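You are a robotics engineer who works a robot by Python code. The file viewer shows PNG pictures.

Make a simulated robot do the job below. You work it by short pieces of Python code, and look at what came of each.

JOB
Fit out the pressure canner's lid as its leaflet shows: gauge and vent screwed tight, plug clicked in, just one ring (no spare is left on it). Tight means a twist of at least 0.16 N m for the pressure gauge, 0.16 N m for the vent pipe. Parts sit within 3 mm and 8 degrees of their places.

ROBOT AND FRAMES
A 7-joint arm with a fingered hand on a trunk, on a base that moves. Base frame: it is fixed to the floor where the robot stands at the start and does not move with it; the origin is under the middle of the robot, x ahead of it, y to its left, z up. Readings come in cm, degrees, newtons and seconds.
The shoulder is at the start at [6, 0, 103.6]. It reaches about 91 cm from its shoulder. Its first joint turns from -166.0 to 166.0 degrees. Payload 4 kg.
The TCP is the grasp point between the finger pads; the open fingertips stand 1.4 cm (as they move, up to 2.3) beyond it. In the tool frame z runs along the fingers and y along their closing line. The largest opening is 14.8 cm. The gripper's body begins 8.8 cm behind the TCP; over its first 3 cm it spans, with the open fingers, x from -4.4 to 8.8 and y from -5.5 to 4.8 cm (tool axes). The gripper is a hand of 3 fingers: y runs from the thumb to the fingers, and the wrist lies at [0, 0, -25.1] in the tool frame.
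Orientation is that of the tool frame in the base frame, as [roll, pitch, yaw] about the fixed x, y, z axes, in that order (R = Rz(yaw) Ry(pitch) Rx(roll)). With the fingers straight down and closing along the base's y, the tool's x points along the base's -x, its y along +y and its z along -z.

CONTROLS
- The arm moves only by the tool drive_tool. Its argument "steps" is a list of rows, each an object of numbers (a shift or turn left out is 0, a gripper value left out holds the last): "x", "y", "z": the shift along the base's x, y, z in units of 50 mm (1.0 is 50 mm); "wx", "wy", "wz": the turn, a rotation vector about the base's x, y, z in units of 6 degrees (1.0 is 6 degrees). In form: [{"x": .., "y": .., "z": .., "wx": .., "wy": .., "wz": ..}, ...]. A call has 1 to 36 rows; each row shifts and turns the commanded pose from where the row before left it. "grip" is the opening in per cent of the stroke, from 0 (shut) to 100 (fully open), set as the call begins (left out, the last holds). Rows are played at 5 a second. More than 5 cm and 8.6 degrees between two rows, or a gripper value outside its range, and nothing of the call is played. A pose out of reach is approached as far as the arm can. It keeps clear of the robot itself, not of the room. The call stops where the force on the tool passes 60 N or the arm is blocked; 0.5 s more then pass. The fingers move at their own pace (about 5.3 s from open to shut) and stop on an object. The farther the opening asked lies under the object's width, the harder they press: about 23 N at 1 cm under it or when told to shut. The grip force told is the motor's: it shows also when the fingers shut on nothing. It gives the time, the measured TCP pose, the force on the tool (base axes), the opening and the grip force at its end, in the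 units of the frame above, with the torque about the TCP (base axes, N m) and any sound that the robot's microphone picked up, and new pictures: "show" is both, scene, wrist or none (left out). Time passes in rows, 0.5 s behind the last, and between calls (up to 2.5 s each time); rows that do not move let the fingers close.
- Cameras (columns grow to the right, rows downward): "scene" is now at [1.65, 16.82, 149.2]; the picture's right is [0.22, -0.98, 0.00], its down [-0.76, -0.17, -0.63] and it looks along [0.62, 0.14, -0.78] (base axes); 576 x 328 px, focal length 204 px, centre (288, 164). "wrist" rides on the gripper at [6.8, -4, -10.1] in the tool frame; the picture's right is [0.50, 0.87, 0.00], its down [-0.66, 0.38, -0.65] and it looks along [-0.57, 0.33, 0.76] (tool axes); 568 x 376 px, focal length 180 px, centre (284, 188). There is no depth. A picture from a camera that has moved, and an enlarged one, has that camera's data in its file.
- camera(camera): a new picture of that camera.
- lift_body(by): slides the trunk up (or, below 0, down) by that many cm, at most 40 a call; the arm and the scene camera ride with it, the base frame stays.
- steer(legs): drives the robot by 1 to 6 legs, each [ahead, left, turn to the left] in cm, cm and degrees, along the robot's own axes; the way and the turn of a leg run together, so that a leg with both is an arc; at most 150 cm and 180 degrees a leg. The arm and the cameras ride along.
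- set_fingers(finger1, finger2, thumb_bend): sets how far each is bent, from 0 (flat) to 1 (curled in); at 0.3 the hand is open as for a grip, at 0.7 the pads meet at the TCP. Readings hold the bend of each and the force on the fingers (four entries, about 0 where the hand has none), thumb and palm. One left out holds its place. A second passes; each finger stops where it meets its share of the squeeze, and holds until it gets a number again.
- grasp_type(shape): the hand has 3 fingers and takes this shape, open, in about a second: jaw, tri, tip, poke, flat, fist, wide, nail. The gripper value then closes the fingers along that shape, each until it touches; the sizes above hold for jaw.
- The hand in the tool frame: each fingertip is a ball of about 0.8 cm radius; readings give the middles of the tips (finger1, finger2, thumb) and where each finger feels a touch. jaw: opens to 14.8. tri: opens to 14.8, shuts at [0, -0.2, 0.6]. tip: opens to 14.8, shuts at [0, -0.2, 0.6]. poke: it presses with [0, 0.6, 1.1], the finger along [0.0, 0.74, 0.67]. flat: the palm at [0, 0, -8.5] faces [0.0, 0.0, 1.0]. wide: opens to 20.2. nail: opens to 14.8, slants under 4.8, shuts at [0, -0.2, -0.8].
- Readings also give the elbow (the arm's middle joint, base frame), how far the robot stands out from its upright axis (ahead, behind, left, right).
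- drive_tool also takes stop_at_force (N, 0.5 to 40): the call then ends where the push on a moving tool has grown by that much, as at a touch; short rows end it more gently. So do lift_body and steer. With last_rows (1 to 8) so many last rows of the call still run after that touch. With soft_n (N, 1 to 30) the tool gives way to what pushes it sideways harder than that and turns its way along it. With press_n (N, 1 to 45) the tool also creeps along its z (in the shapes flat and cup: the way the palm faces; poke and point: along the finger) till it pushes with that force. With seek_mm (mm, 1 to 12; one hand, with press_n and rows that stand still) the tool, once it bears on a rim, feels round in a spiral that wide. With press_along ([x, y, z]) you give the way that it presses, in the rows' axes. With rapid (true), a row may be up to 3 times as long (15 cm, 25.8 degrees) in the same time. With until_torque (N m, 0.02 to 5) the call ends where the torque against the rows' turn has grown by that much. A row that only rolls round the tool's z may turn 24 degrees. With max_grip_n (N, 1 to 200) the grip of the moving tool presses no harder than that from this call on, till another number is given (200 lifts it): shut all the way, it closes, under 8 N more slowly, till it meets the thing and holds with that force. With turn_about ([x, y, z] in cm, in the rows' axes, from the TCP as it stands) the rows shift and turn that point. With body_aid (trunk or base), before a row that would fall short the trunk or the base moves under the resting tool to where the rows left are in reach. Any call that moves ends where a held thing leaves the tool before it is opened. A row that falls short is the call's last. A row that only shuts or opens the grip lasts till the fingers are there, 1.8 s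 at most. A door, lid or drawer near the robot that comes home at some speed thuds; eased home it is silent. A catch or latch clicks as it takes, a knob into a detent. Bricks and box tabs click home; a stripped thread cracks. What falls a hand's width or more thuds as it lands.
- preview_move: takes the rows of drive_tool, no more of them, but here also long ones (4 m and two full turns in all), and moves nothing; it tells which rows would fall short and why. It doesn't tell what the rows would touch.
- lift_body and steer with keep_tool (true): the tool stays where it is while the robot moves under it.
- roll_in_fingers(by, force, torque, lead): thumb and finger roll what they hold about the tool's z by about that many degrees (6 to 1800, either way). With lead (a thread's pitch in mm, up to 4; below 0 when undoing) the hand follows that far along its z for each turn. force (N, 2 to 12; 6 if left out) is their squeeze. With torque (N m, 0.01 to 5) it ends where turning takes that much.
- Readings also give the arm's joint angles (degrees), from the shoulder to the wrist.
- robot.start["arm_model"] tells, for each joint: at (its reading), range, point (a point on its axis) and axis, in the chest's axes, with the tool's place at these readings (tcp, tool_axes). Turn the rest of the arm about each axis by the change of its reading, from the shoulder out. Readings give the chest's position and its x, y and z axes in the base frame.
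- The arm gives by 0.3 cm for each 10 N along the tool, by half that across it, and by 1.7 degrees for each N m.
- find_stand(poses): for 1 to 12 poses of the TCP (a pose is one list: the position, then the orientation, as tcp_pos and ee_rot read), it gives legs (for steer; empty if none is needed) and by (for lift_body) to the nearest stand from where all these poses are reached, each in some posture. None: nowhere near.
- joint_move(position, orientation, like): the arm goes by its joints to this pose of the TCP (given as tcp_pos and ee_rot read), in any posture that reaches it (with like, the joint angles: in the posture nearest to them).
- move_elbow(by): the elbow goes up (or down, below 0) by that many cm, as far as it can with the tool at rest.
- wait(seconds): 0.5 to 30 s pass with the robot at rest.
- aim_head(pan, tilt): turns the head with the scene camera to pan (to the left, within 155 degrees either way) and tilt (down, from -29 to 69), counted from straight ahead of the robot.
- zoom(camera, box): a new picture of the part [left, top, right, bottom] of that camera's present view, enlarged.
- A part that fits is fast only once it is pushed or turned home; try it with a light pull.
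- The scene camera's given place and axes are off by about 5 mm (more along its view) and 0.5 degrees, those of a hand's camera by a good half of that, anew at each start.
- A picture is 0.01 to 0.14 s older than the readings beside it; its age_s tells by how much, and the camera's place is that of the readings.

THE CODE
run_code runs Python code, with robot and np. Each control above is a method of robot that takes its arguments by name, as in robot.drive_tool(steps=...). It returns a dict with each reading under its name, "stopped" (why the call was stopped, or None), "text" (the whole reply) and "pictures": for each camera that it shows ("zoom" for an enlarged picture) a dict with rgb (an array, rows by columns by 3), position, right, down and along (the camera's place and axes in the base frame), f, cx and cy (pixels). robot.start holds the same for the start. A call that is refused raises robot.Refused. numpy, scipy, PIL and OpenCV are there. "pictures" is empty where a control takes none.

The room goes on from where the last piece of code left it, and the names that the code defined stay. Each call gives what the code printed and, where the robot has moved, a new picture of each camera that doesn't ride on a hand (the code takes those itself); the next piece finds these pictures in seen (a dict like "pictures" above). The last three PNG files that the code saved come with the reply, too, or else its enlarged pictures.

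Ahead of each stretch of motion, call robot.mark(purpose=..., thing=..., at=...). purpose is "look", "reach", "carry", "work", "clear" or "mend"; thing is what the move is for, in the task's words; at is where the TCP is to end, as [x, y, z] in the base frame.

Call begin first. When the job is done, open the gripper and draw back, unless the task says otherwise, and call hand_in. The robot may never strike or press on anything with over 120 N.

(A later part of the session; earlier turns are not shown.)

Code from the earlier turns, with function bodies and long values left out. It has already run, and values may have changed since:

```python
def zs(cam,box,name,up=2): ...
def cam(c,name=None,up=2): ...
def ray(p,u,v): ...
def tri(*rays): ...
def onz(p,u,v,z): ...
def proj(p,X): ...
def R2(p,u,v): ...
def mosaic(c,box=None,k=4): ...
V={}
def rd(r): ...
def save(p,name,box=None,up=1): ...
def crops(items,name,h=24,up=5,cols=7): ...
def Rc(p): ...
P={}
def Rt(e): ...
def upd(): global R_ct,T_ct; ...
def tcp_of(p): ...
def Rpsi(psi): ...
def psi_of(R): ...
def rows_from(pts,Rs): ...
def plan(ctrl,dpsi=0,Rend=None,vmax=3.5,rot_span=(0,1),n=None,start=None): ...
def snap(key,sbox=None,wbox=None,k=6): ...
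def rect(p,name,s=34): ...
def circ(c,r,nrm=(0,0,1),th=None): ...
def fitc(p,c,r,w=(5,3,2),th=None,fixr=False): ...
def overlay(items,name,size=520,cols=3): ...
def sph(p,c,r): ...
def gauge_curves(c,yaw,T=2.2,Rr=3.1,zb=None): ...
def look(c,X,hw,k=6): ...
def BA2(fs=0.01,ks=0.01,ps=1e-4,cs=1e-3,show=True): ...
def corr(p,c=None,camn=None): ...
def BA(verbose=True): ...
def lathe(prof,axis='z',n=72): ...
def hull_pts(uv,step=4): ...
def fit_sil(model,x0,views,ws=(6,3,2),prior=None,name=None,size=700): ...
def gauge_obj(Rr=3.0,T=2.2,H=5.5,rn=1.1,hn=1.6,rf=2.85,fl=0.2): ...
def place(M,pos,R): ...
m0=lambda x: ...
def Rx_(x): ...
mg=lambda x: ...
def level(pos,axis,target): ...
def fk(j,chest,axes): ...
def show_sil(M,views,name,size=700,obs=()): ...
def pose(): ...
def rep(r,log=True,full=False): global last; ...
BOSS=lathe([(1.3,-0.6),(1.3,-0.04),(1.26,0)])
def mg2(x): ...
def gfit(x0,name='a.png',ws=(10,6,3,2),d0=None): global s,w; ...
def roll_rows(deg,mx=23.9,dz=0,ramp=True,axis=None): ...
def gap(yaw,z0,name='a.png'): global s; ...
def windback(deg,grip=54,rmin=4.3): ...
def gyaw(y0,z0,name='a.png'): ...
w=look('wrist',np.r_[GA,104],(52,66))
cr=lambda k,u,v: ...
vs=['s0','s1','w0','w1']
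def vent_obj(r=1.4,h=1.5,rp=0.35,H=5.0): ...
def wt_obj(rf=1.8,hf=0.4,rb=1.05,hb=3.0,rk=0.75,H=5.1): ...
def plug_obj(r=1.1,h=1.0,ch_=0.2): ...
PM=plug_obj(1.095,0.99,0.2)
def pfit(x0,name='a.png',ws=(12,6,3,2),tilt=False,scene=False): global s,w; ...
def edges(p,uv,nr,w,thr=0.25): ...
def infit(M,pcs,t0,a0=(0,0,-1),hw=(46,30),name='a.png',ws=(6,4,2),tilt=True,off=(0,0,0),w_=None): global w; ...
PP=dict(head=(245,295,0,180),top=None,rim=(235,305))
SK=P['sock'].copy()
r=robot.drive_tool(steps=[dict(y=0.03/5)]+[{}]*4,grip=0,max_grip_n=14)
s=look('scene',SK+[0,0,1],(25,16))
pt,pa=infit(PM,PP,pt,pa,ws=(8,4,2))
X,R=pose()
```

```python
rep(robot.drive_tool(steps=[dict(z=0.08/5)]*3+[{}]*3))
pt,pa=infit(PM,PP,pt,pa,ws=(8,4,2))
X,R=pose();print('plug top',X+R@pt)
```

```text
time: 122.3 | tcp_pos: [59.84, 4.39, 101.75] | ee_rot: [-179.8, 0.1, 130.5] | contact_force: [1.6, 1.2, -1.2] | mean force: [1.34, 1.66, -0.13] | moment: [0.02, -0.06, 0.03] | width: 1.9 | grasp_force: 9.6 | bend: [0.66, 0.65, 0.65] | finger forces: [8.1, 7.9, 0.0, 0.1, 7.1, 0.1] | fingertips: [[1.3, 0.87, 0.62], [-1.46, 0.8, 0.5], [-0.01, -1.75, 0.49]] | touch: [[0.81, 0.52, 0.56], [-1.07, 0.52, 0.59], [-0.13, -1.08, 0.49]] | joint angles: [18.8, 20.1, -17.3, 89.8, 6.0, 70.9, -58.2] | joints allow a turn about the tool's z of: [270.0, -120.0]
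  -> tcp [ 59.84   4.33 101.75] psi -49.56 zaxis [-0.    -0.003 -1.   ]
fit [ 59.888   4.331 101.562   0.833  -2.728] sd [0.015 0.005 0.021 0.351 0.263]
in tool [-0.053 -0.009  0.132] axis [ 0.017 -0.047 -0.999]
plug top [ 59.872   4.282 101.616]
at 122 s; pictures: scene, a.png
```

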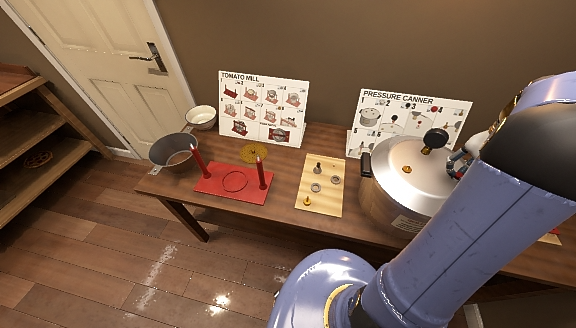

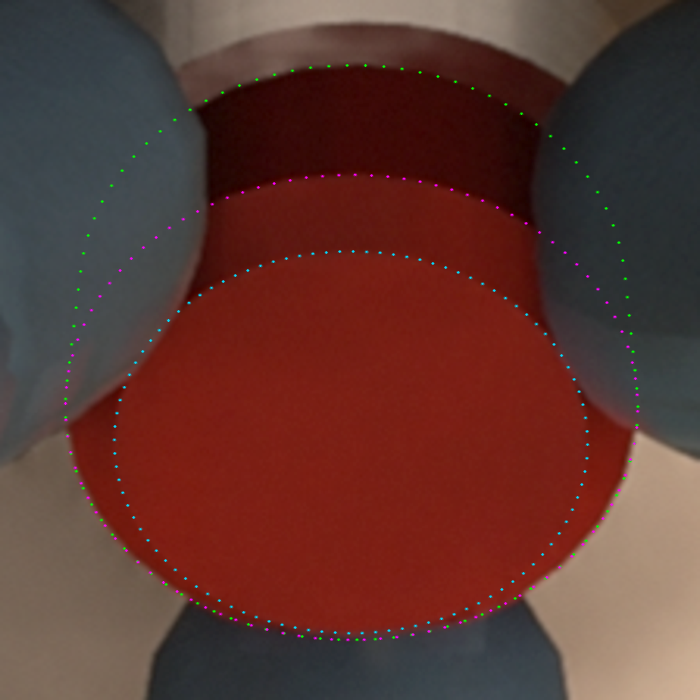

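```python
rep(robot.drive_tool(steps=[dict(z=0.1/5)]*4,stop_at_force=3))
pt,pa=infit(PM,PP,pt,pa,ws=(10,6,4,2))
X,R=pose();print('plug top',X+R@pt)
```

```text
time: 123.6 | tcp_pos: [59.84, 4.44, 101.74] | ee_rot: [-179.8, 0.2, 130.5] | contact_force: [0.0, 0.3, -0.1] | moment: [-0.01, -0.02, 0.03] | width: 1.83 | grasp_force: 12.5 | bend: [0.67, 0.65, 0.65] | finger forces: [10.5, 10.8, 0.1, 0.0, 10.8, 0.0] | fingertips: [[1.2, 0.8, 0.43], [-1.46, 0.8, 0.5], [-0.01, -1.65, 0.59]] | touch: [[0.84, 0.42, 0.47], [-1.08, 0.53, 0.63], [-0.13, -1.2, 0.53]] | joint angles: [18.7, 20.1, -17.3, 89.9, 6.0, 70.8, -58.1] | joints allow a turn about the tool's z of: [270.0, -120.0] | stopped in row 4: the force on the tool changed by as much as was asked; the commanded pose now lies on the row's line, as far along as the tool got
  -> tcp [ 59.85   4.39 101.73] psi -49.56 zaxis [ 0.001 -0.004 -1.   ]
fit [ 59.873   4.31  101.574   1.825  -3.491] sd [0.013 0.005 0.019 0.342 0.264]
in tool [-0.087 -0.068  0.107] axis [ 0.011 -0.068 -0.998]
plug top [ 59.853   4.275 101.619]
at 124 s; pictures: scene, a.png
```

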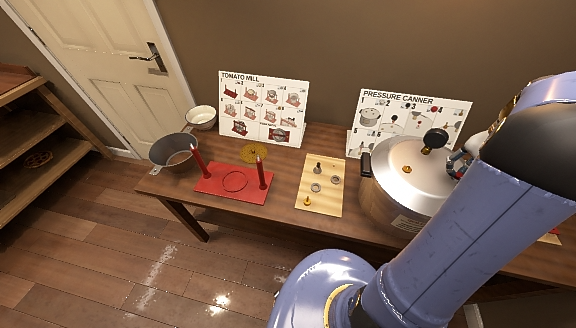

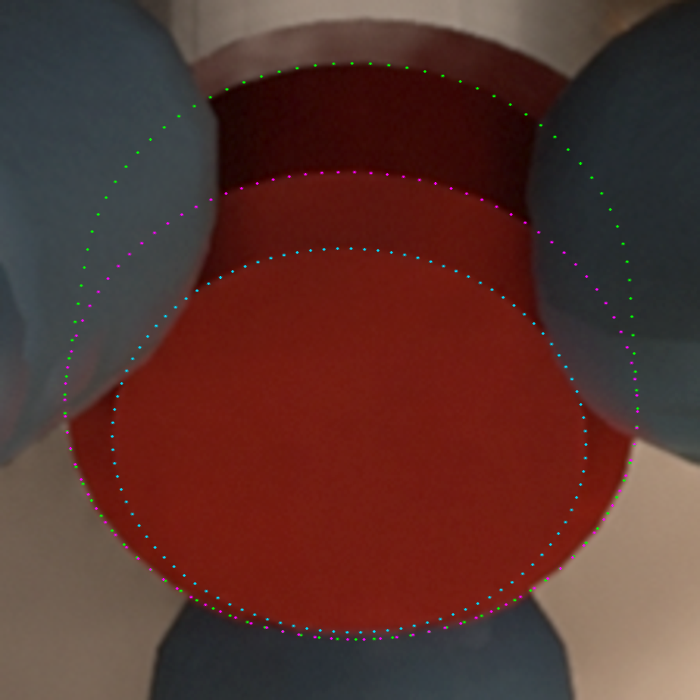

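```python
robot.mark(purpose='clear',thing='plug',at=[59.9,4.4,102.3])
rep(robot.drive_tool(steps=[{},{},{},dict(z=0.2/5),dict(z=0.4/5)],grip=28))
X,R=pose();w=look('wrist',SK+[0,0,0.5],(46,30))
def mps(x): return {**place(PM,x[:3],Rx_([x[3],x[4],0])),**place(dict(out=lathe([(1.3,0)]),body=lathe([(1.3,0),(1.3,-0.95)])),x[5:8],np.eye(3))}
d0=tcp_of(w)[0]-X
x=fit_sil(mps,np.r_[SK+d0+[-.03,0,1.1],1,-3,SK+d0],[(w,dict(head=None,top=None,rim=None,out=(160,380)))],ws=(12,8,4,2),prior=[9,9,9,90,90,9,9,.1],name='a.png')
print('plug top - socket top',x[:3]-x[5:])
```

```text
time: 126.0 | tcp_pos: [59.8, 4.39, 102.34] | ee_rot: [-179.8, 0.2, 130.5] | contact_force: [0.3, 0.3, 0.0] | moment: [0.01, -0.01, 0.01] | width: 4.05 | grasp_force: 0.1 | bend: [0.59, 0.59, 0.6] | finger forces: [0.0, 0.0, 0.0, 0.0, 0.0, 0.1] | fingertips: [[2.5, 1.39, 0.6], [-2.5, 1.44, 0.62], [-0.06, -2.77, 0.62]] | joint angles: [18.7, 19.8, -17.3, 89.3, 5.9, 71.8, -58.1] | joints allow a turn about the tool's z of: [270.0, -120.0]
  -> tcp [ 59.76   4.35 102.32] psi -49.53 zaxis [-0.    -0.004 -1.   ]
fit [ 59.827   4.185 101.58    1.782  -3.446  59.938   4.225 100.48 ] sd [0.008 0.003 0.012 0.183 0.168 0.017 0.005 0.032]
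plug top - socket top [-0.111 -0.04   1.1  ]
at 126 s; pictures: scene, a.png
```

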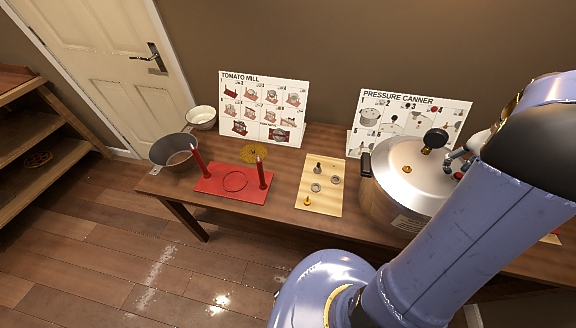

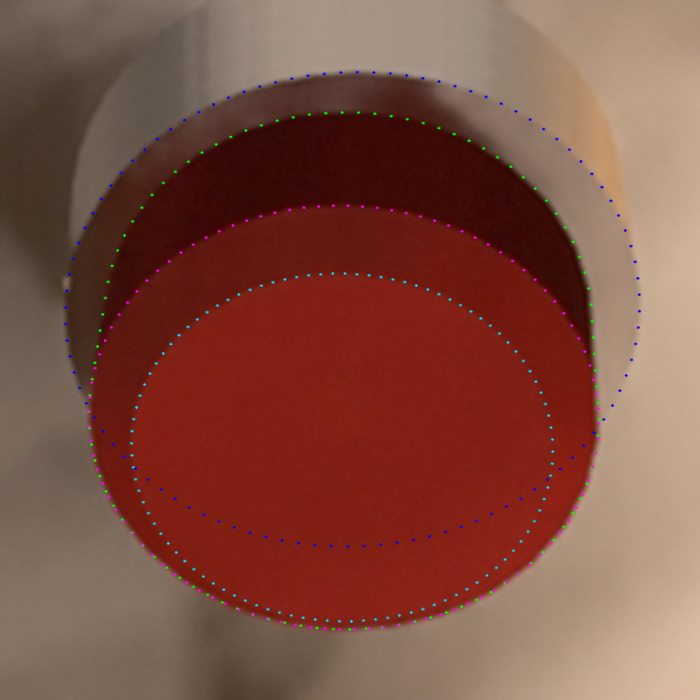

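```python
def vent_obj(r=1.4,h=1.5,rp=0.39,H=5.0,c=0.08): return dict(nut=lathe([(r,0),(r,h-c),(r-c,h)]),top=lathe([(r-c,h)]),pipe=lathe([(rp,h),(rp,H-.12),(rp-.09,H)]),tip=lathe([(rp-.09,H)]))
xv=fit_sil(lambda x:place(vent_obj(*x[3:]),x[:3],np.eye(3)),np.r_[P['vent'][:2],76.97,1.39,1.55,.39,5.06,.08],[(V[k],dict(nut=None,top=None,pipe=None,tip=None)) for k in vs+['w6']],ws=(4,3,2),name='b.png',size=450)
VM=vent_obj(*xv[3:]);VT=xv[:3].copy()
X,R=pose();T=np.r_[VT[:2],VT[2]+1.47]
rows=plan([[X[0],X[1],112],[50,14,110],[T[0],T[1]-3,114],[T[0],T[1],100],[T[0],T[1],92],T],dpsi=10,Rend=Rpsi(-40),rot_span=(0.2,0.8),vmax=3.6)
print(plan.pts.round(1));t=robot.preview_move(steps=rows)['text'];print(t);assert t.startswith('every')
robot.mark(purpose='reach',thing='vent pipe',at=T.round(1).tolist())
rep(robot.drive_tool(steps=rows));print(T)
X,R=pose()
VP=dict(nut=None,top=None,pipe=None,tip=None)
vt,va=infit(VM,VP,R.T@(VT-X),hw=(46,55),off=(0,0,-2.8),ws=(16,10,6,3,2))
```

```text
fit [41.341 41.823 77.096  1.384  1.477  0.395  4.962  0.088] sd [0.002 0.001 0.012 0.002 0.014 0.001 0.014 0.003]
[[ 59.8   4.3 102.3]
 [ 59.8   4.3 102.6]
 [ 59.7   4.4 103.5]
 [ 59.4   4.7 104.8]
 [ 58.7   5.6 106.4]
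 [ 57.4   7.3 107.8]
 [ 55.8   9.8 108.8]
 [ 54.   12.8 109.4]
 [ 52.2  15.9 109.6]
 [ 50.6  19.1 109.6]
 [ 49.   22.2 109.2]
 [ 47.5  25.4 108.5]
 [ 46.1  28.5 107.5]
 [ 44.9  31.6 106.1]
 [ 43.8  34.4 104.3]
 [ 42.8  36.9 101.9]
 [ 42.2  38.9  99. ]
 [ 41.7  40.3  95.8]
 [ 41.5  41.1  92.3]
 [ 41.4  41.6  88.8]
 [ 41.4  41.8  85.7]
 [ 41.3  41.8  83.1]
 [ 41.3  41.8  81.1]
 [ 41.3  41.8  79.7]
 [ 41.3  41.8  78.9]
 [ 41.3  41.8  78.6]]
every row is in reach
fingertips at the last pose, as now bent (base frame): [[40.4, 44.5, 78.1], [44.3, 41.3, 78.1], [39.6, 39.7, 78.1]]
time: 131.3 | tcp_pos: [41.5, 41.66, 78.78] | ee_rot: [-179.9, 0.1, 139.7] | contact_force: [-0.1, -0.2, 1.1] | moment: [0.02, -0.01, -0.04] | width: 4.06 | grasp_force: 0.0 | bend: [0.59, 0.59, 0.59] | finger forces: [0.0, 0.0, 0.1, 0.1, 0.0, 0.1] | fingertips: [[2.5, 1.39, 0.6], [-2.5, 1.44, 0.62], [-0.06, -2.77, 0.62]] | joint angles: [-19.1, 30.2, 7.7, 122.5, -8.3, 27.9, 2.9] | joints allow a turn about the tool's z of: [230.0, -220.0]
  -> tcp [41.47 41.68 78.79] psi -40.30 zaxis [-0.001 -0.001 -1.   ]
[41.341 41.823 78.566]
fit [41.261 41.995 77.111  0.173  0.451] sd [0.006 0.003 0.009 0.043 0.097]
in tool [0.166 0.065 1.67 ] axis [-0.006  0.002 -1.   ]
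at 131 s; pictures: scene, b.png, a.png
```

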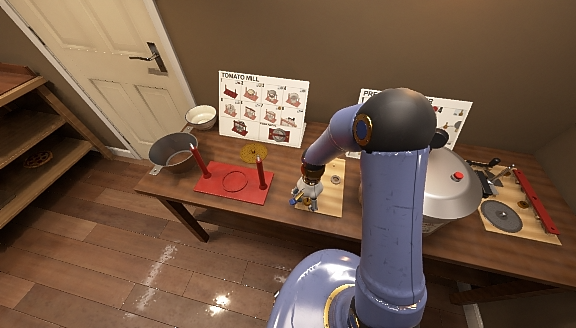

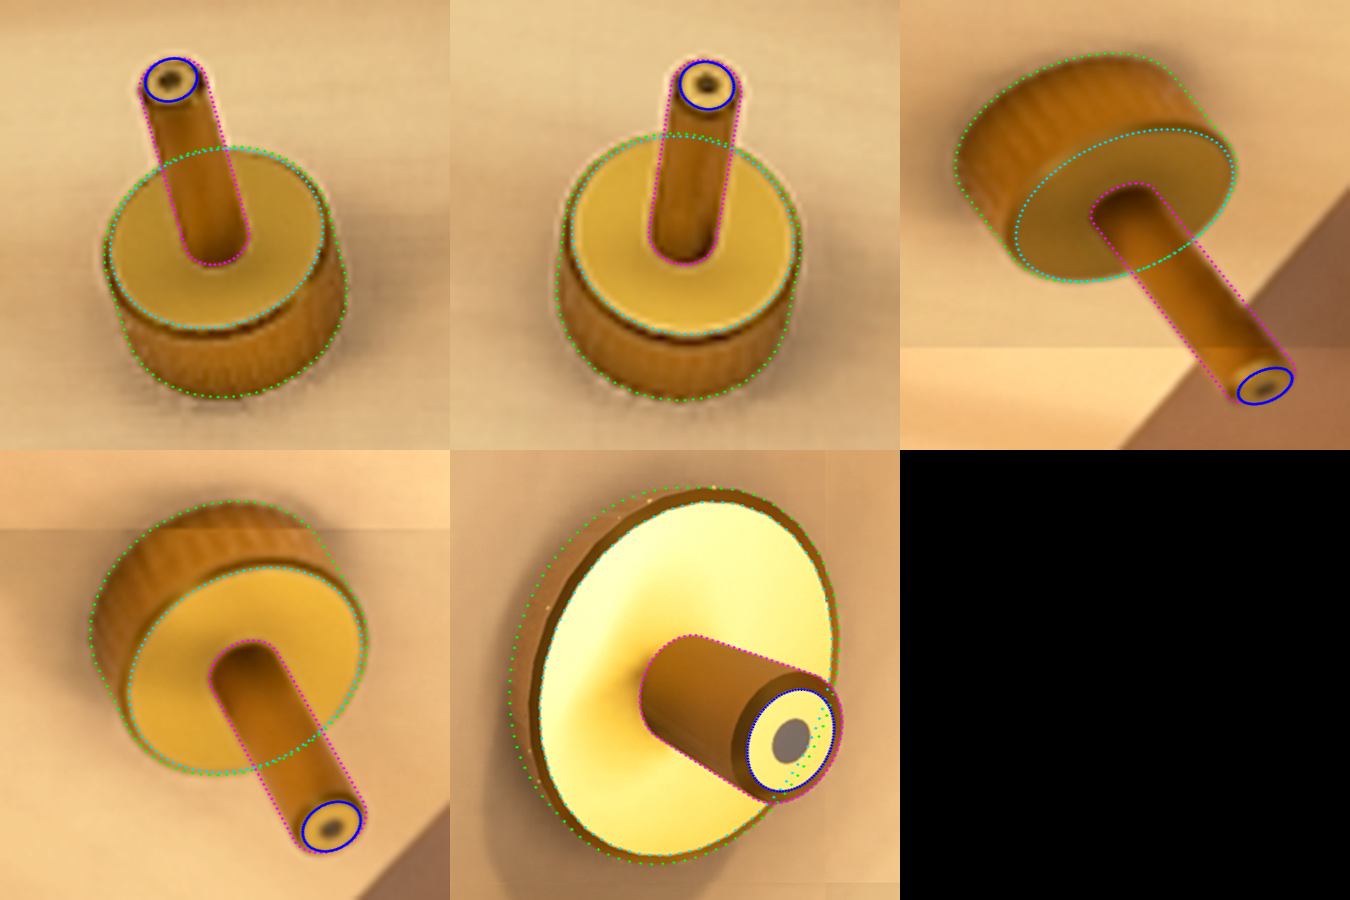

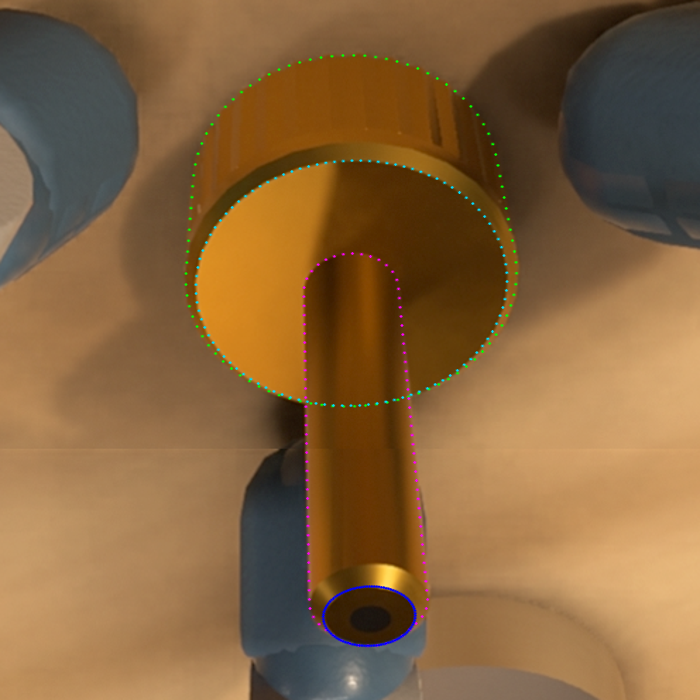

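```python
X,R=pose();d=R@np.array([vt[0],vt[1],0.36])
rows=[dict(x=d[0]/10,y=d[1]/10,z=d[2]/10)]*2+[{}]*5
rep(robot.drive_tool(steps=rows,grip=0,max_grip_n=6))
VP=dict(nut=(240,300,0,180),top=None,pipe=None,tip=None)
vt,va=infit(VM,VP,[0,0,1.3],hw=(46,55),off=(0,0,-2.8),ws=(16,10,6,3,2))
```

```text
time: 132.8 | tcp_pos: [41.43, 41.84, 78.6] | ee_rot: [-179.8, 0.1, 139.7] | contact_force: [-1.1, -0.6, 3.5] | mean force: [-0.43, -1.56, 3.91] | moment: [-0.05, 0.04, 0.03] | width: 2.3 | grasp_force: 6.2 | bend: [0.64, 0.64, 0.65] | finger forces: [5.4, 5.5, 0.0, 0.0, 8.6, 0.0] | fingertips: [[1.81, 1.01, 0.44], [-1.73, 1.05, 0.48], [0.02, -1.71, 0.68]] | touch: [[1.21, 0.81, 0.47], [-1.15, 0.86, 0.48], [-0.01, -1.43, 0.86]] | joint angles: [-19.6, 30.8, 7.6, 122.3, -8.5, 27.6, 3.3] | joints allow a turn about the tool's z of: [230.0, -220.0]
  -> tcp [41.38 41.85 78.49] psi -40.34 zaxis [-0.001 -0.003 -1.   ]
fit [41.447 42.113 77.077 -0.002  0.38 ] sd [0.006 0.003 0.009 0.052 0.101]
in tool [0.049 0.264 1.308] axis [-0.005  0.003 -1.   ]
at 133 s; pictures: scene, a.png
```

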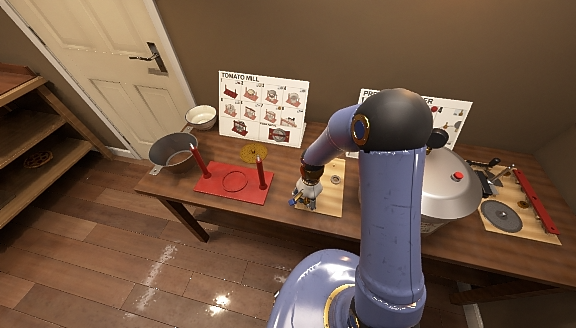

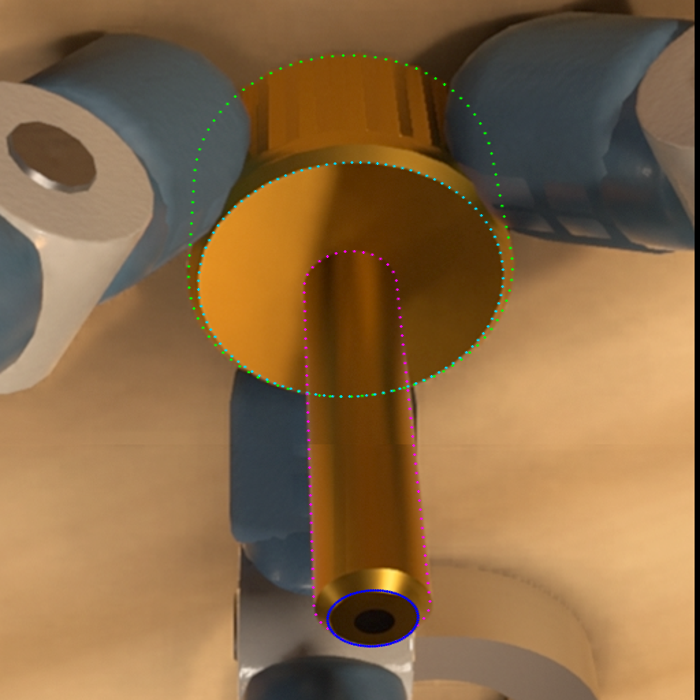

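```python
VS=P['vstud'].copy();VD=P['vdisc'].copy();X,R=pose()
T=VS+[0,0,1.7]-Rpsi(80)@vt
rows=plan([[X[0],X[1],100],[X[0]+1,X[1]-3,112],[50,26,110],[T[0],T[1],110],T],dpsi=120.3,Rend=Rpsi(80),rot_span=(0.25,0.95),vmax=3.3)
print(plan.pts.round(1));t=robot.preview_move(steps=rows)['text'];print(t);assert t.startswith('every')
robot.mark(purpose='carry',thing='vent pipe',at=T.round(1).tolist())
rep(robot.drive_tool(steps=rows,max_grip_n=9));print(T)
vt,va=infit(VM,VP,vt,va,hw=(46,62),off=(0,0,-1.5),ws=(16,10,6,3,2))
V['w8']=w;V['s8']=look('scene',VS+[0,0,3],(45,26))
save(w,'b.png',up=1.2);save(V['s8'],'c.png',up=2)
```

```text
[[ 41.4  41.9  78.5]
 [ 41.4  41.8  78.7]
 [ 41.4  41.8  79.5]
 [ 41.4  41.8  80.7]
 [ 41.4  41.8  82.4]
 [ 41.4  41.7  84.6]
 [ 41.5  41.6  87.3]
 [ 41.6  41.3  90.2]
 [ 41.8  40.9  93.1]
 [ 42.1  40.3  96. ]
 [ 42.6  39.4  98.8]
 [ 43.2  38.2 101.4]
 [ 44.   36.7 103.8]
 [ 45.1  34.8 105.8]
 [ 46.3  32.6 107.3]
 [ 47.7  30.3 108.3]
 [ 49.2  27.8 108.9]
 [ 50.7  25.3 109. ]
 [ 52.3  22.8 108.8]
 [ 53.7  20.6 108.2]
 [ 54.8  18.9 107.4]
 [ 55.5  17.8 106.3]
 [ 55.8  17.3 105.2]
 [ 55.8  17.2 104.5]
 [ 55.8  17.2 104.2]]
every row is in reach
fingertips at the last pose, as now bent (base frame): [[54.5, 15.8, 103.5], [55.1, 19.2, 103.5], [57.5, 17.1, 103.4]]
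time: 137.9 | tcp_pos: [55.62, 17.4, 104.0] | ee_rot: [179.8, -0.1, -99.7] | contact_force: [-0.7, -0.4, -1.1] | moment: [0.02, 0.01, -0.01] | width: 2.18 | grasp_force: 9.2 | bend: [0.64, 0.64, 0.65] | finger forces: [7.9, 8.3, 0.1, 0.0, 7.2, 0.0] | fingertips: [[1.68, 1.02, 0.5], [-1.69, 1.12, 0.51], [0.01, -1.54, 0.61]] | touch: [[1.27, 0.95, 0.54], [-1.2, 1.0, 0.53], [-0.04, -1.08, 0.51]] | joint angles: [15.1, 10.3, -0.6, 98.6, 0.1, 71.5, -166.6] | joints allow a turn about the tool's z of: [360.0, 0.0]
  -> tcp [ 55.72  17.36 103.94] psi 80.23 zaxis [-0.006 -0.002 -1.   ]
[ 55.835  17.197 104.212]
fit [ 55.398  17.555 102.521   1.596   1.432] sd [0.008 0.013 0.017 0.104 0.061]
in tool [-0.049  0.421  1.404] axis [ 0.027 -0.022 -0.999]
at 138 s; pictures: scene, a.png, b.png, c.png
```

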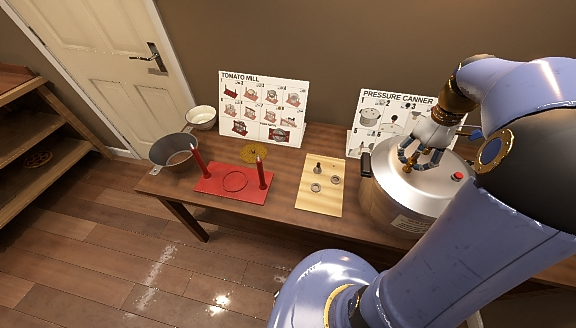

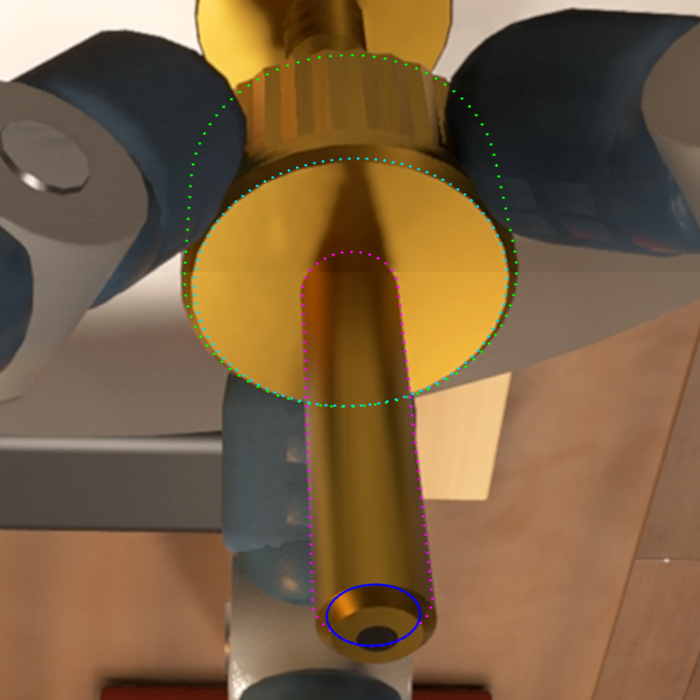

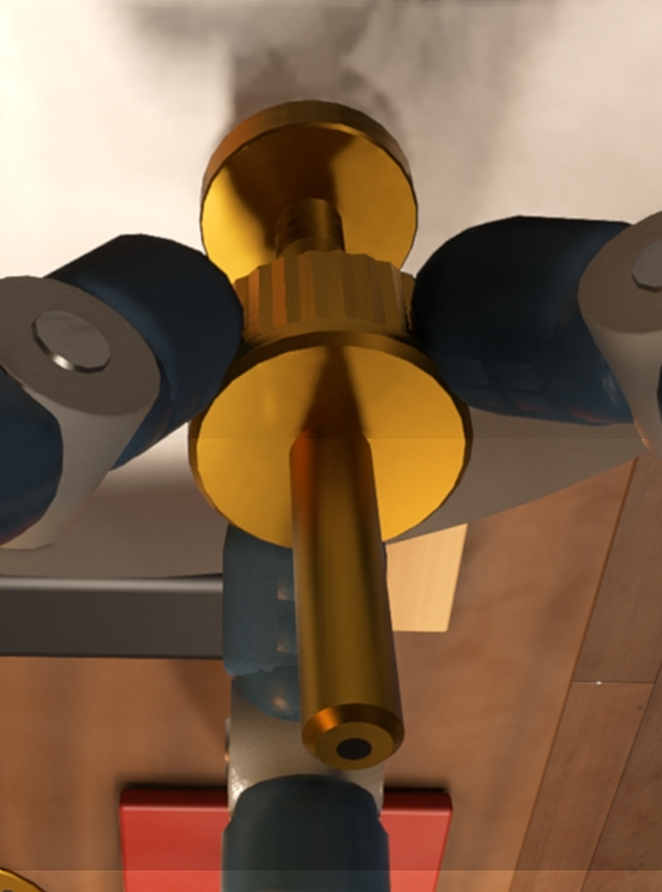

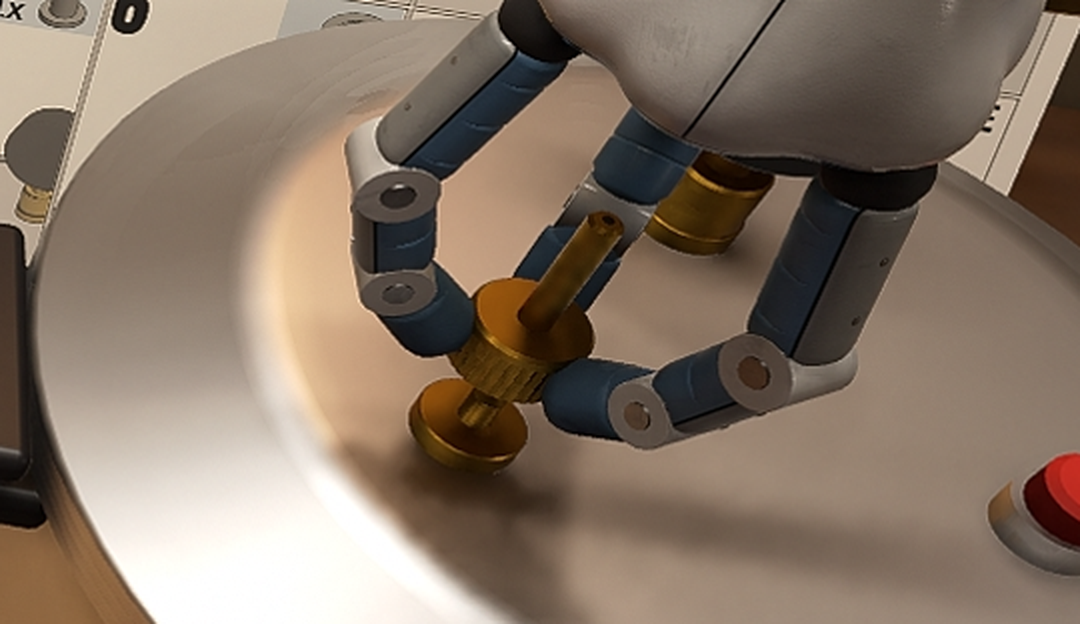

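```python
def both(M,ref,x0,ps,pw,s_,w_,name='a.png',ws=(8,5,3,2)):
    def m(x):
        D=place(M,x[:3],Rx_([x[3],x[4],0]));D.update(ref);D.update({k+'_w':v+x[5:8] for k,v in D.items()});return D
    X,R=pose();d0=tcp_of(w_)[0]-X
    x0=np.r_[x0[:5],d0] if len(x0)==5 else x0
    x=fit_sil(m,x0,[(s_,ps),(w_,{k+'_w':v for k,v in pw.items()})],ws=ws,name=name,size=750,prior=[9,9,9,90,90,.1,.1,.1])
    a=Rx_([x[3],x[4],0])[:,2];print('in tool',R.T@(x[:3]-X),R.T@a);return x,a
tip,e=tri(cr('w8',352.5/1.2,748.5/1.2),cr('s8',303,110.5));top,e2=tri(cr('w8',331/1.2,455/1.2),cr('s8',535/2,320/2));print(tip,e,top,e2)
a=(tip-top)/np.linalg.norm(tip-top)
REF=dict(boss=BOSS+VD)
xv_,a=both(VM,REF,np.r_[top-a*1.48,np.degrees([-a[1],a[0]])],dict(nut=(60,170,230,360),top=None,pipe=None,boss=None),{**VP,'boss':(170,370)},V['s8'],V['w8'],ws=(12,8,5,3,2))
print('base-stud',xv_[:3]-VS)
```

```text
[ 55.431  17.529 107.514] [0.042, 0.042] [ 55.429  17.47  104.013] [0.038, 0.038]
fit [ 55.418  17.444 102.526  -0.232   0.011   0.07   -0.015   0.122] sd [0.004 0.004 0.006 0.07  0.054 0.004 0.005 0.011]
in tool [-0.032  0.3    1.414] [-0.001  0.006 -1.   ]
base-stud [-0.148  0.249  1.323]
at 138 s; pictures: a.png
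```

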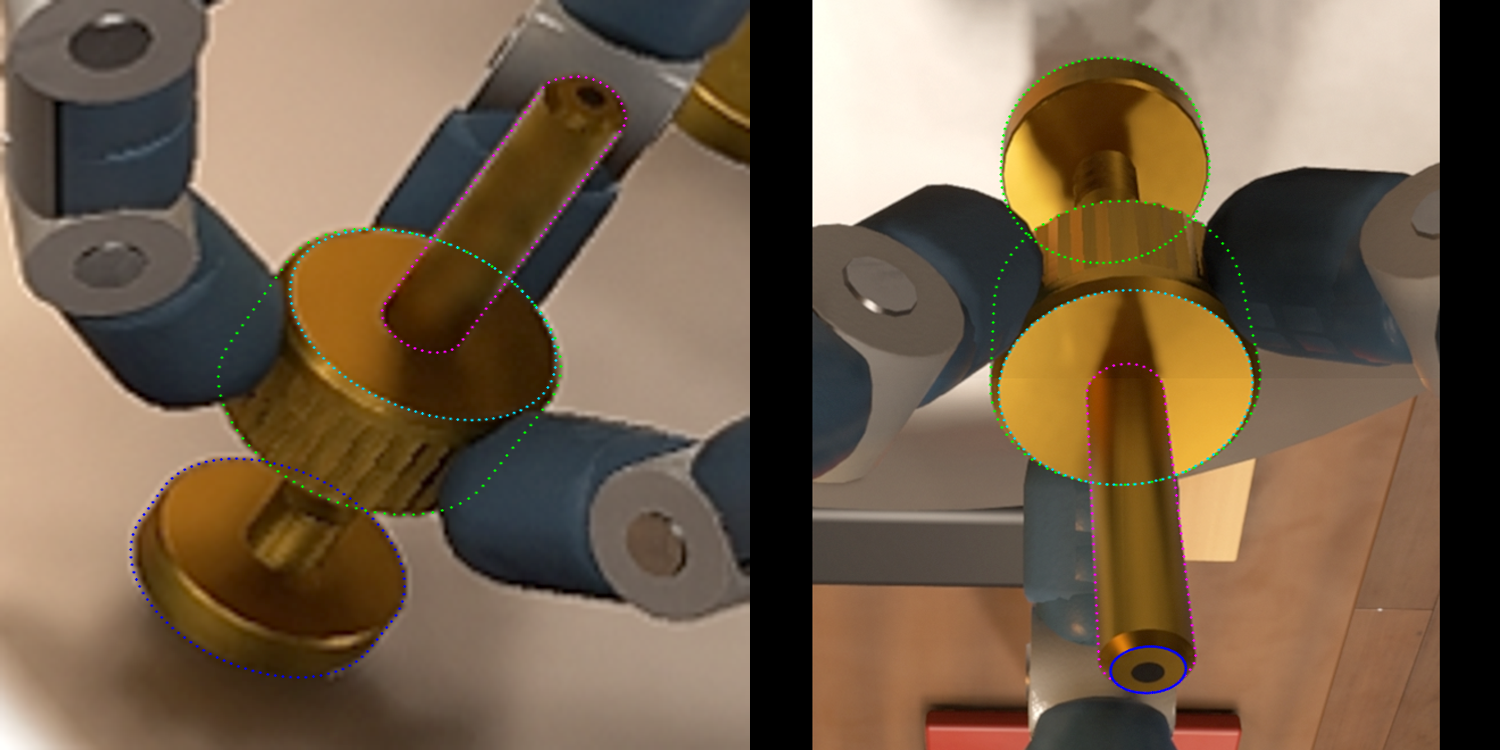

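```python
def shift(d,n): return [dict(x=d[0]/5/n,y=d[1]/5/n,z=d[2]/5/n)]*n
robot.mark(purpose='carry',thing='vent pipe',at=[55.9,17.1,102.2])
rep(robot.drive_tool(steps=shift([0.13,-0.2,-0.65],2)+shift([0,0,-0.35],2)))
def vfit(x0,ws=(12,8,5,3,2)):
    global w,s
    w=look('wrist',x0[:3]+[0,0,2],(46,62));s=look('scene',VS+[0,0,2.5],(45,26))
    x,a=both(VM,REF,x0,dict(nut=(60,170,230,360),top=None,pipe=None,boss=(10,220)),{**VP,'boss':(225,315)},s,w,ws=ws);print('base-stud',x[:3]-VS);return x
X,R=pose();vt=np.array([-0.03,0.3,1.41])
xv_=vfit(np.r_[X+R@vt,0,0])
```

```text
time: 138.9 | tcp_pos: [55.94, 17.14, 103.09] | ee_rot: [179.7, -0.1, -99.9] | contact_force: [0.4, 0.6, 0.4] | moment: [0.0, 0.05, 0.03] | width: 2.12 | grasp_force: 9.5 | bend: [0.64, 0.64, 0.66] | finger forces: [7.7, 8.2, 0.1, 0.0, 6.9, 0.0] | fingertips: [[1.68, 1.02, 0.5], [-1.69, 0.95, 0.42], [0.01, -1.54, 0.61]] | touch: [[1.12, 0.81, 0.45], [-1.2, 0.89, 0.48], [-0.01, -1.05, 0.5]] | joint angles: [15.2, 10.8, -0.7, 99.4, 0.1, 70.1, -166.7] | joints allow a turn about the tool's z of: [350.0, 0.0]
  -> tcp [ 55.91  17.19 103.09] psi 80.05 zaxis [-0.006 -0.001 -1.   ]
fit [ 55.591  17.296 101.7    -0.025   0.862  -0.021   0.005   0.069] sd [0.006 0.005 0.007 0.076 0.058 0.006 0.007 0.012]
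in tool [-0.049  0.321  1.387] [-0.001 -0.009 -1.   ]
base-stud [0.025 0.101 0.496]
at 139 s; pictures: scene, a.png
```

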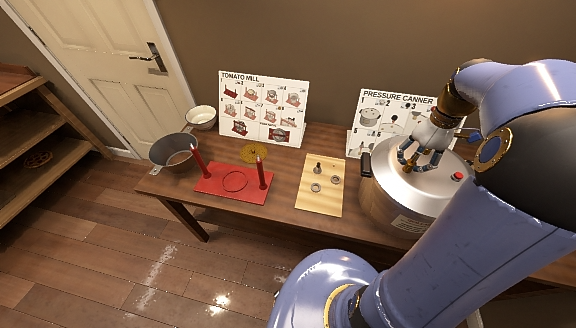

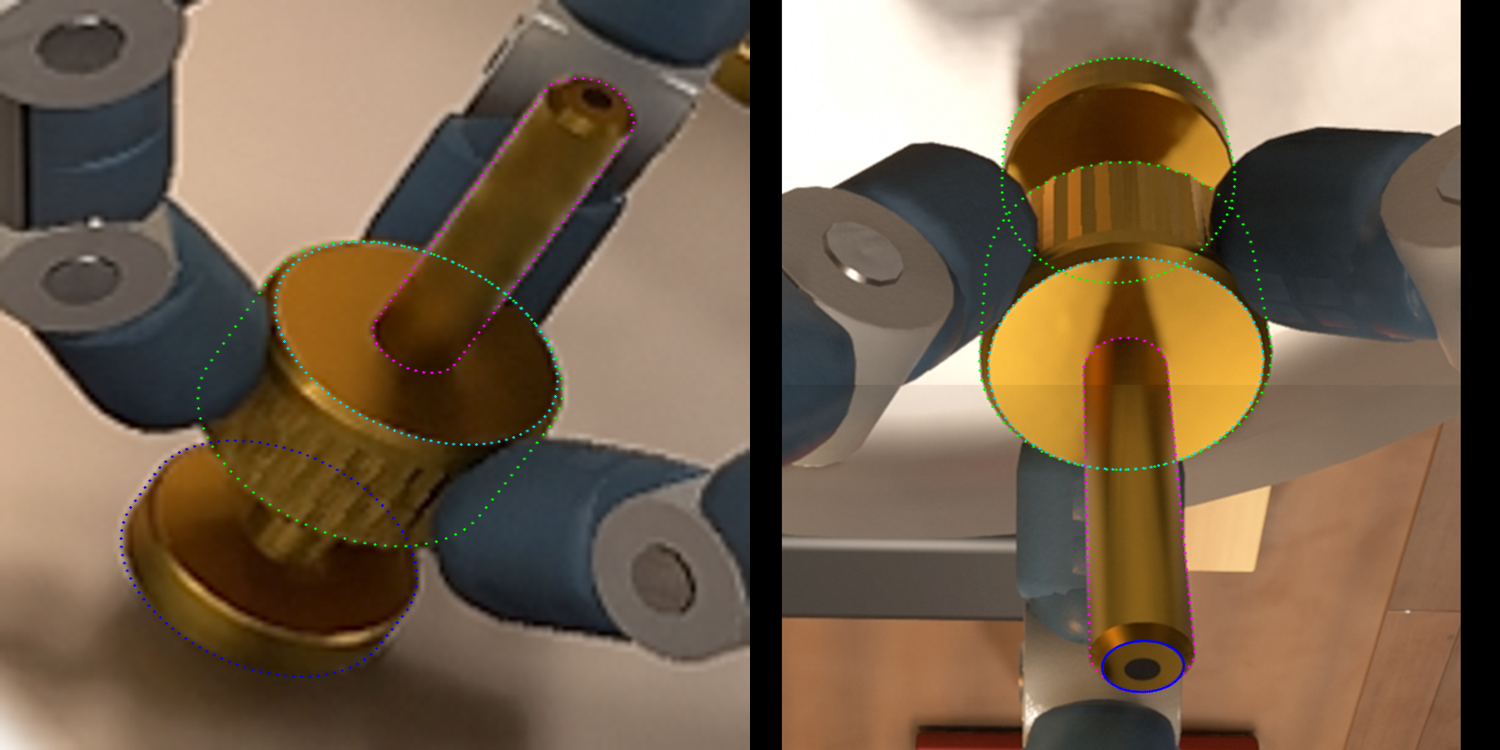

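```python
rep(robot.drive_tool(steps=shift([-0.01,-0.09,-0.2],2)+[dict(z=-0.12/5)]*10,stop_at_force=3.5))
X,R=pose()
xv_=vfit(np.r_[X+R@vt,0,0],ws=(16,12,8,5,3,2))
```

```text
time: 141.7 | tcp_pos: [55.99, 17.01, 102.05] | ee_rot: [179.8, -0.1, -99.9] | contact_force: [-0.3, 0.6, -0.9] | moment: [-0.02, 0.01, -0.02] | width: 2.18 | grasp_force: 9.0 | bend: [0.64, 0.64, 0.66] | finger forces: [8.9, 8.9, 0.0, 0.0, 7.2, 0.0] | fingertips: [[1.68, 1.02, 0.5], [-1.74, 1.1, 0.59], [0.01, -1.54, 0.61]] | touch: [[1.26, 0.85, 0.55], [-1.21, 0.96, 0.46], [0.01, -1.12, 0.59]] | joint angles: [15.4, 11.2, -0.7, 100.8, 0.1, 68.2, -166.8] | joints allow a turn about the tool's z of: [350.0, -10.0] | stopped in row 12: the force on the tool changed by as much as was asked; the commanded pose now lies on the row's line, as far along as the tool got
  -> tcp [ 55.92  17.04 101.99] psi 80.09 zaxis [-0.004 -0.001 -1.   ]
fit [ 55.574  17.176 100.654  -0.146   0.03   -0.051  -0.085  -0.114] sd [0.006 0.005 0.007 0.068 0.049 0.006 0.007 0.011]
in tool [-0.078  0.36   1.333] [-0.001  0.004 -1.   ]
base-stud [ 0.007 -0.019 -0.55 ]
at 142 s; pictures: scene, a.png
```

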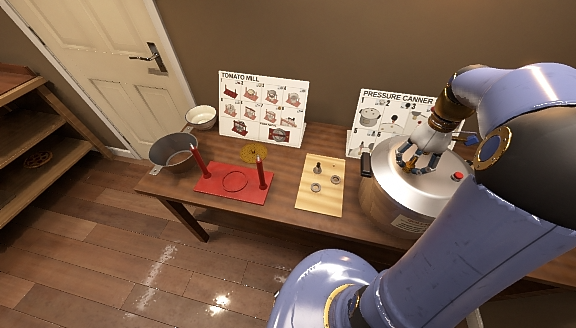

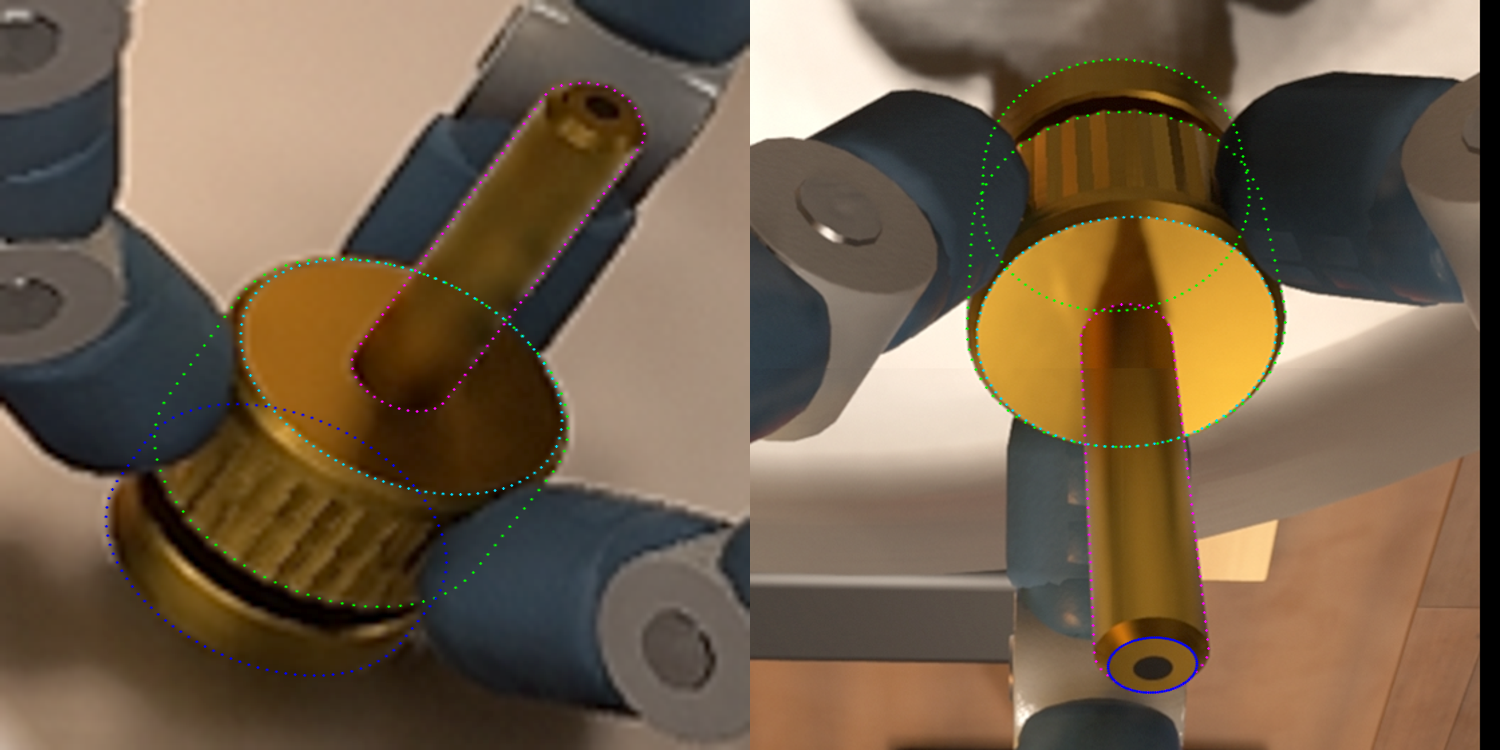

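```python
VA=np.array([55.57,17.19]);ta=[-0.33,0.11,0]
robot.mark(purpose='work',thing='vent pipe',at=[55.9,17.1,101.9])
try:
    r=robot.drive_tool(steps=roll_rows(-330,mx=16),press_n=2,press_along=[0,0,-1],turn_about=ta,until_torque=0.2);rep(r)
except robot.Refused as e:
    print('refused',e)
    r=robot.drive_tool(steps=roll_rows(-298,mx=8.55),press_n=2,press_along=[0,0,-1],turn_about=ta,until_torque=0.2);rep(r)
X,R=pose();w=look('wrist',VS+[0,0,1.5],(46,62));save(w,'a.png',up=1.2)
```

```text
time: 146.5 | tcp_pos: [56.04, 17.3, 101.93] | ee_rot: [179.8, -0.2, -69.9] | contact_force: [-0.5, -0.8, 0.7] | moment: [0.02, 0.0, 0.04] | width: 2.18 | grasp_force: 8.6 | bend: [0.64, 0.64, 0.66] | finger forces: [9.2, 8.7, 0.0, 0.1, 7.0, 0.0] | fingertips: [[1.73, 1.06, 0.48], [-1.74, 1.1, 0.59], [-0.04, -1.53, 0.61]] | touch: [[1.2, 0.94, 0.43], [-1.3, 0.87, 0.47], [-0.07, -0.98, 0.61]] | joint angles: [-13.2, 13.2, -33.7, 100.9, 7.5, 68.3, 156.6] | joints allow a turn about the tool's z of: [20.0, -340.0]
  -> tcp [ 56.    17.26 101.9 ] psi 110.08 zaxis [-0.003 -0.004 -1.   ]
at 147 s; pictures: scene, a.png
```

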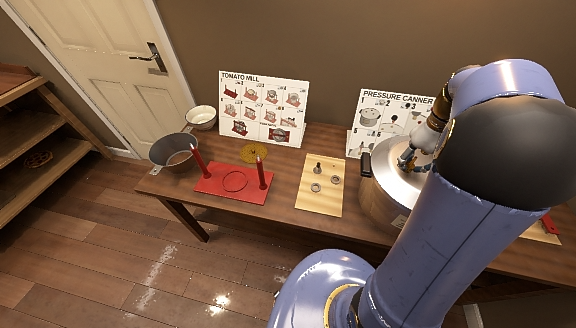

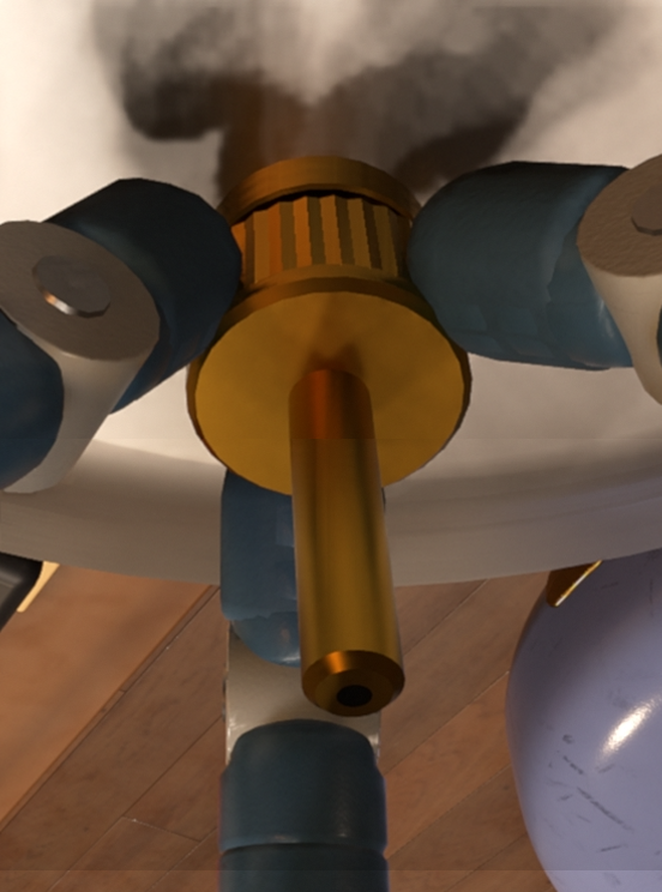

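```python
robot.mark(purpose='work',thing='vent pipe',at=[55.6,17.2,101.9])
r=robot.drive_tool(steps=[{}]+shift([-0.39,-0.07,0.03],2),grip=25);rep(r)
assert max(r['finger forces'])<0.5
r=robot.drive_tool(steps=roll_rows(335));rep(r)
xv_=vfit(np.r_[VA,100.54,0,0])
```

```text
time: 148.4 | tcp_pos: [55.52, 17.14, 101.86] | ee_rot: [179.7, -0.2, -69.8] | contact_force: [-0.2, -0.1, -0.6] | moment: [0.05, 0.01, 0.0] | width: 3.73 | grasp_force: 0.0 | bend: [0.6, 0.6, 0.6] | finger forces: [0.0, 0.1, 0.0, 0.0, 0.0, 0.0] | fingertips: [[2.31, 1.29, 0.58], [-2.29, 1.27, 0.59], [-0.02, -2.56, 0.63]] | joint angles: [-13.5, 12.5, -33.7, 101.8, 7.1, 68.1, 156.8] | joints allow a turn about the tool's z of: [20.0, -340.0]
  -> tcp [ 55.53  17.21 101.84] psi 110.24 zaxis [-0.003 -0.005 -1.   ]
time: 152.1 | tcp_pos: [55.49, 17.12, 101.82] | ee_rot: [179.6, -0.2, -94.6] | contact_force: [0.4, -0.5, 0.9] | moment: [-0.01, 0.03, 0.0] | width: 3.78 | grasp_force: 0.1 | bend: [0.6, 0.6, 0.6] | finger forces: [0.0, 0.0, 0.1, 0.1, 0.1, 0.0] | fingertips: [[2.31, 1.29, 0.58], [-2.29, 1.27, 0.59], [-0.02, -2.56, 0.63]] | joint angles: [19.0, 10.7, 3.7, 101.8, -0.8, 67.8, -171.3] | joints allow a turn about the tool's z of: [350.0, 0.0]
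  -> tcp [ 55.51  17.19 101.85] psi 85.47 zaxis [-0.006 -0.001 -1.   ]
fit [ 55.581  17.175 100.549  -0.122  -0.21    0.047  -0.013   0.078] sd [0.006 0.005 0.006 0.08  0.085 0.005 0.006 0.011]
in tool [ 0.003 -0.08   1.298] [ 0.    0.01 -1.  ]
base-stud [ 0.015 -0.02  -0.655]
at 152 s; pictures: scene, a.png
```

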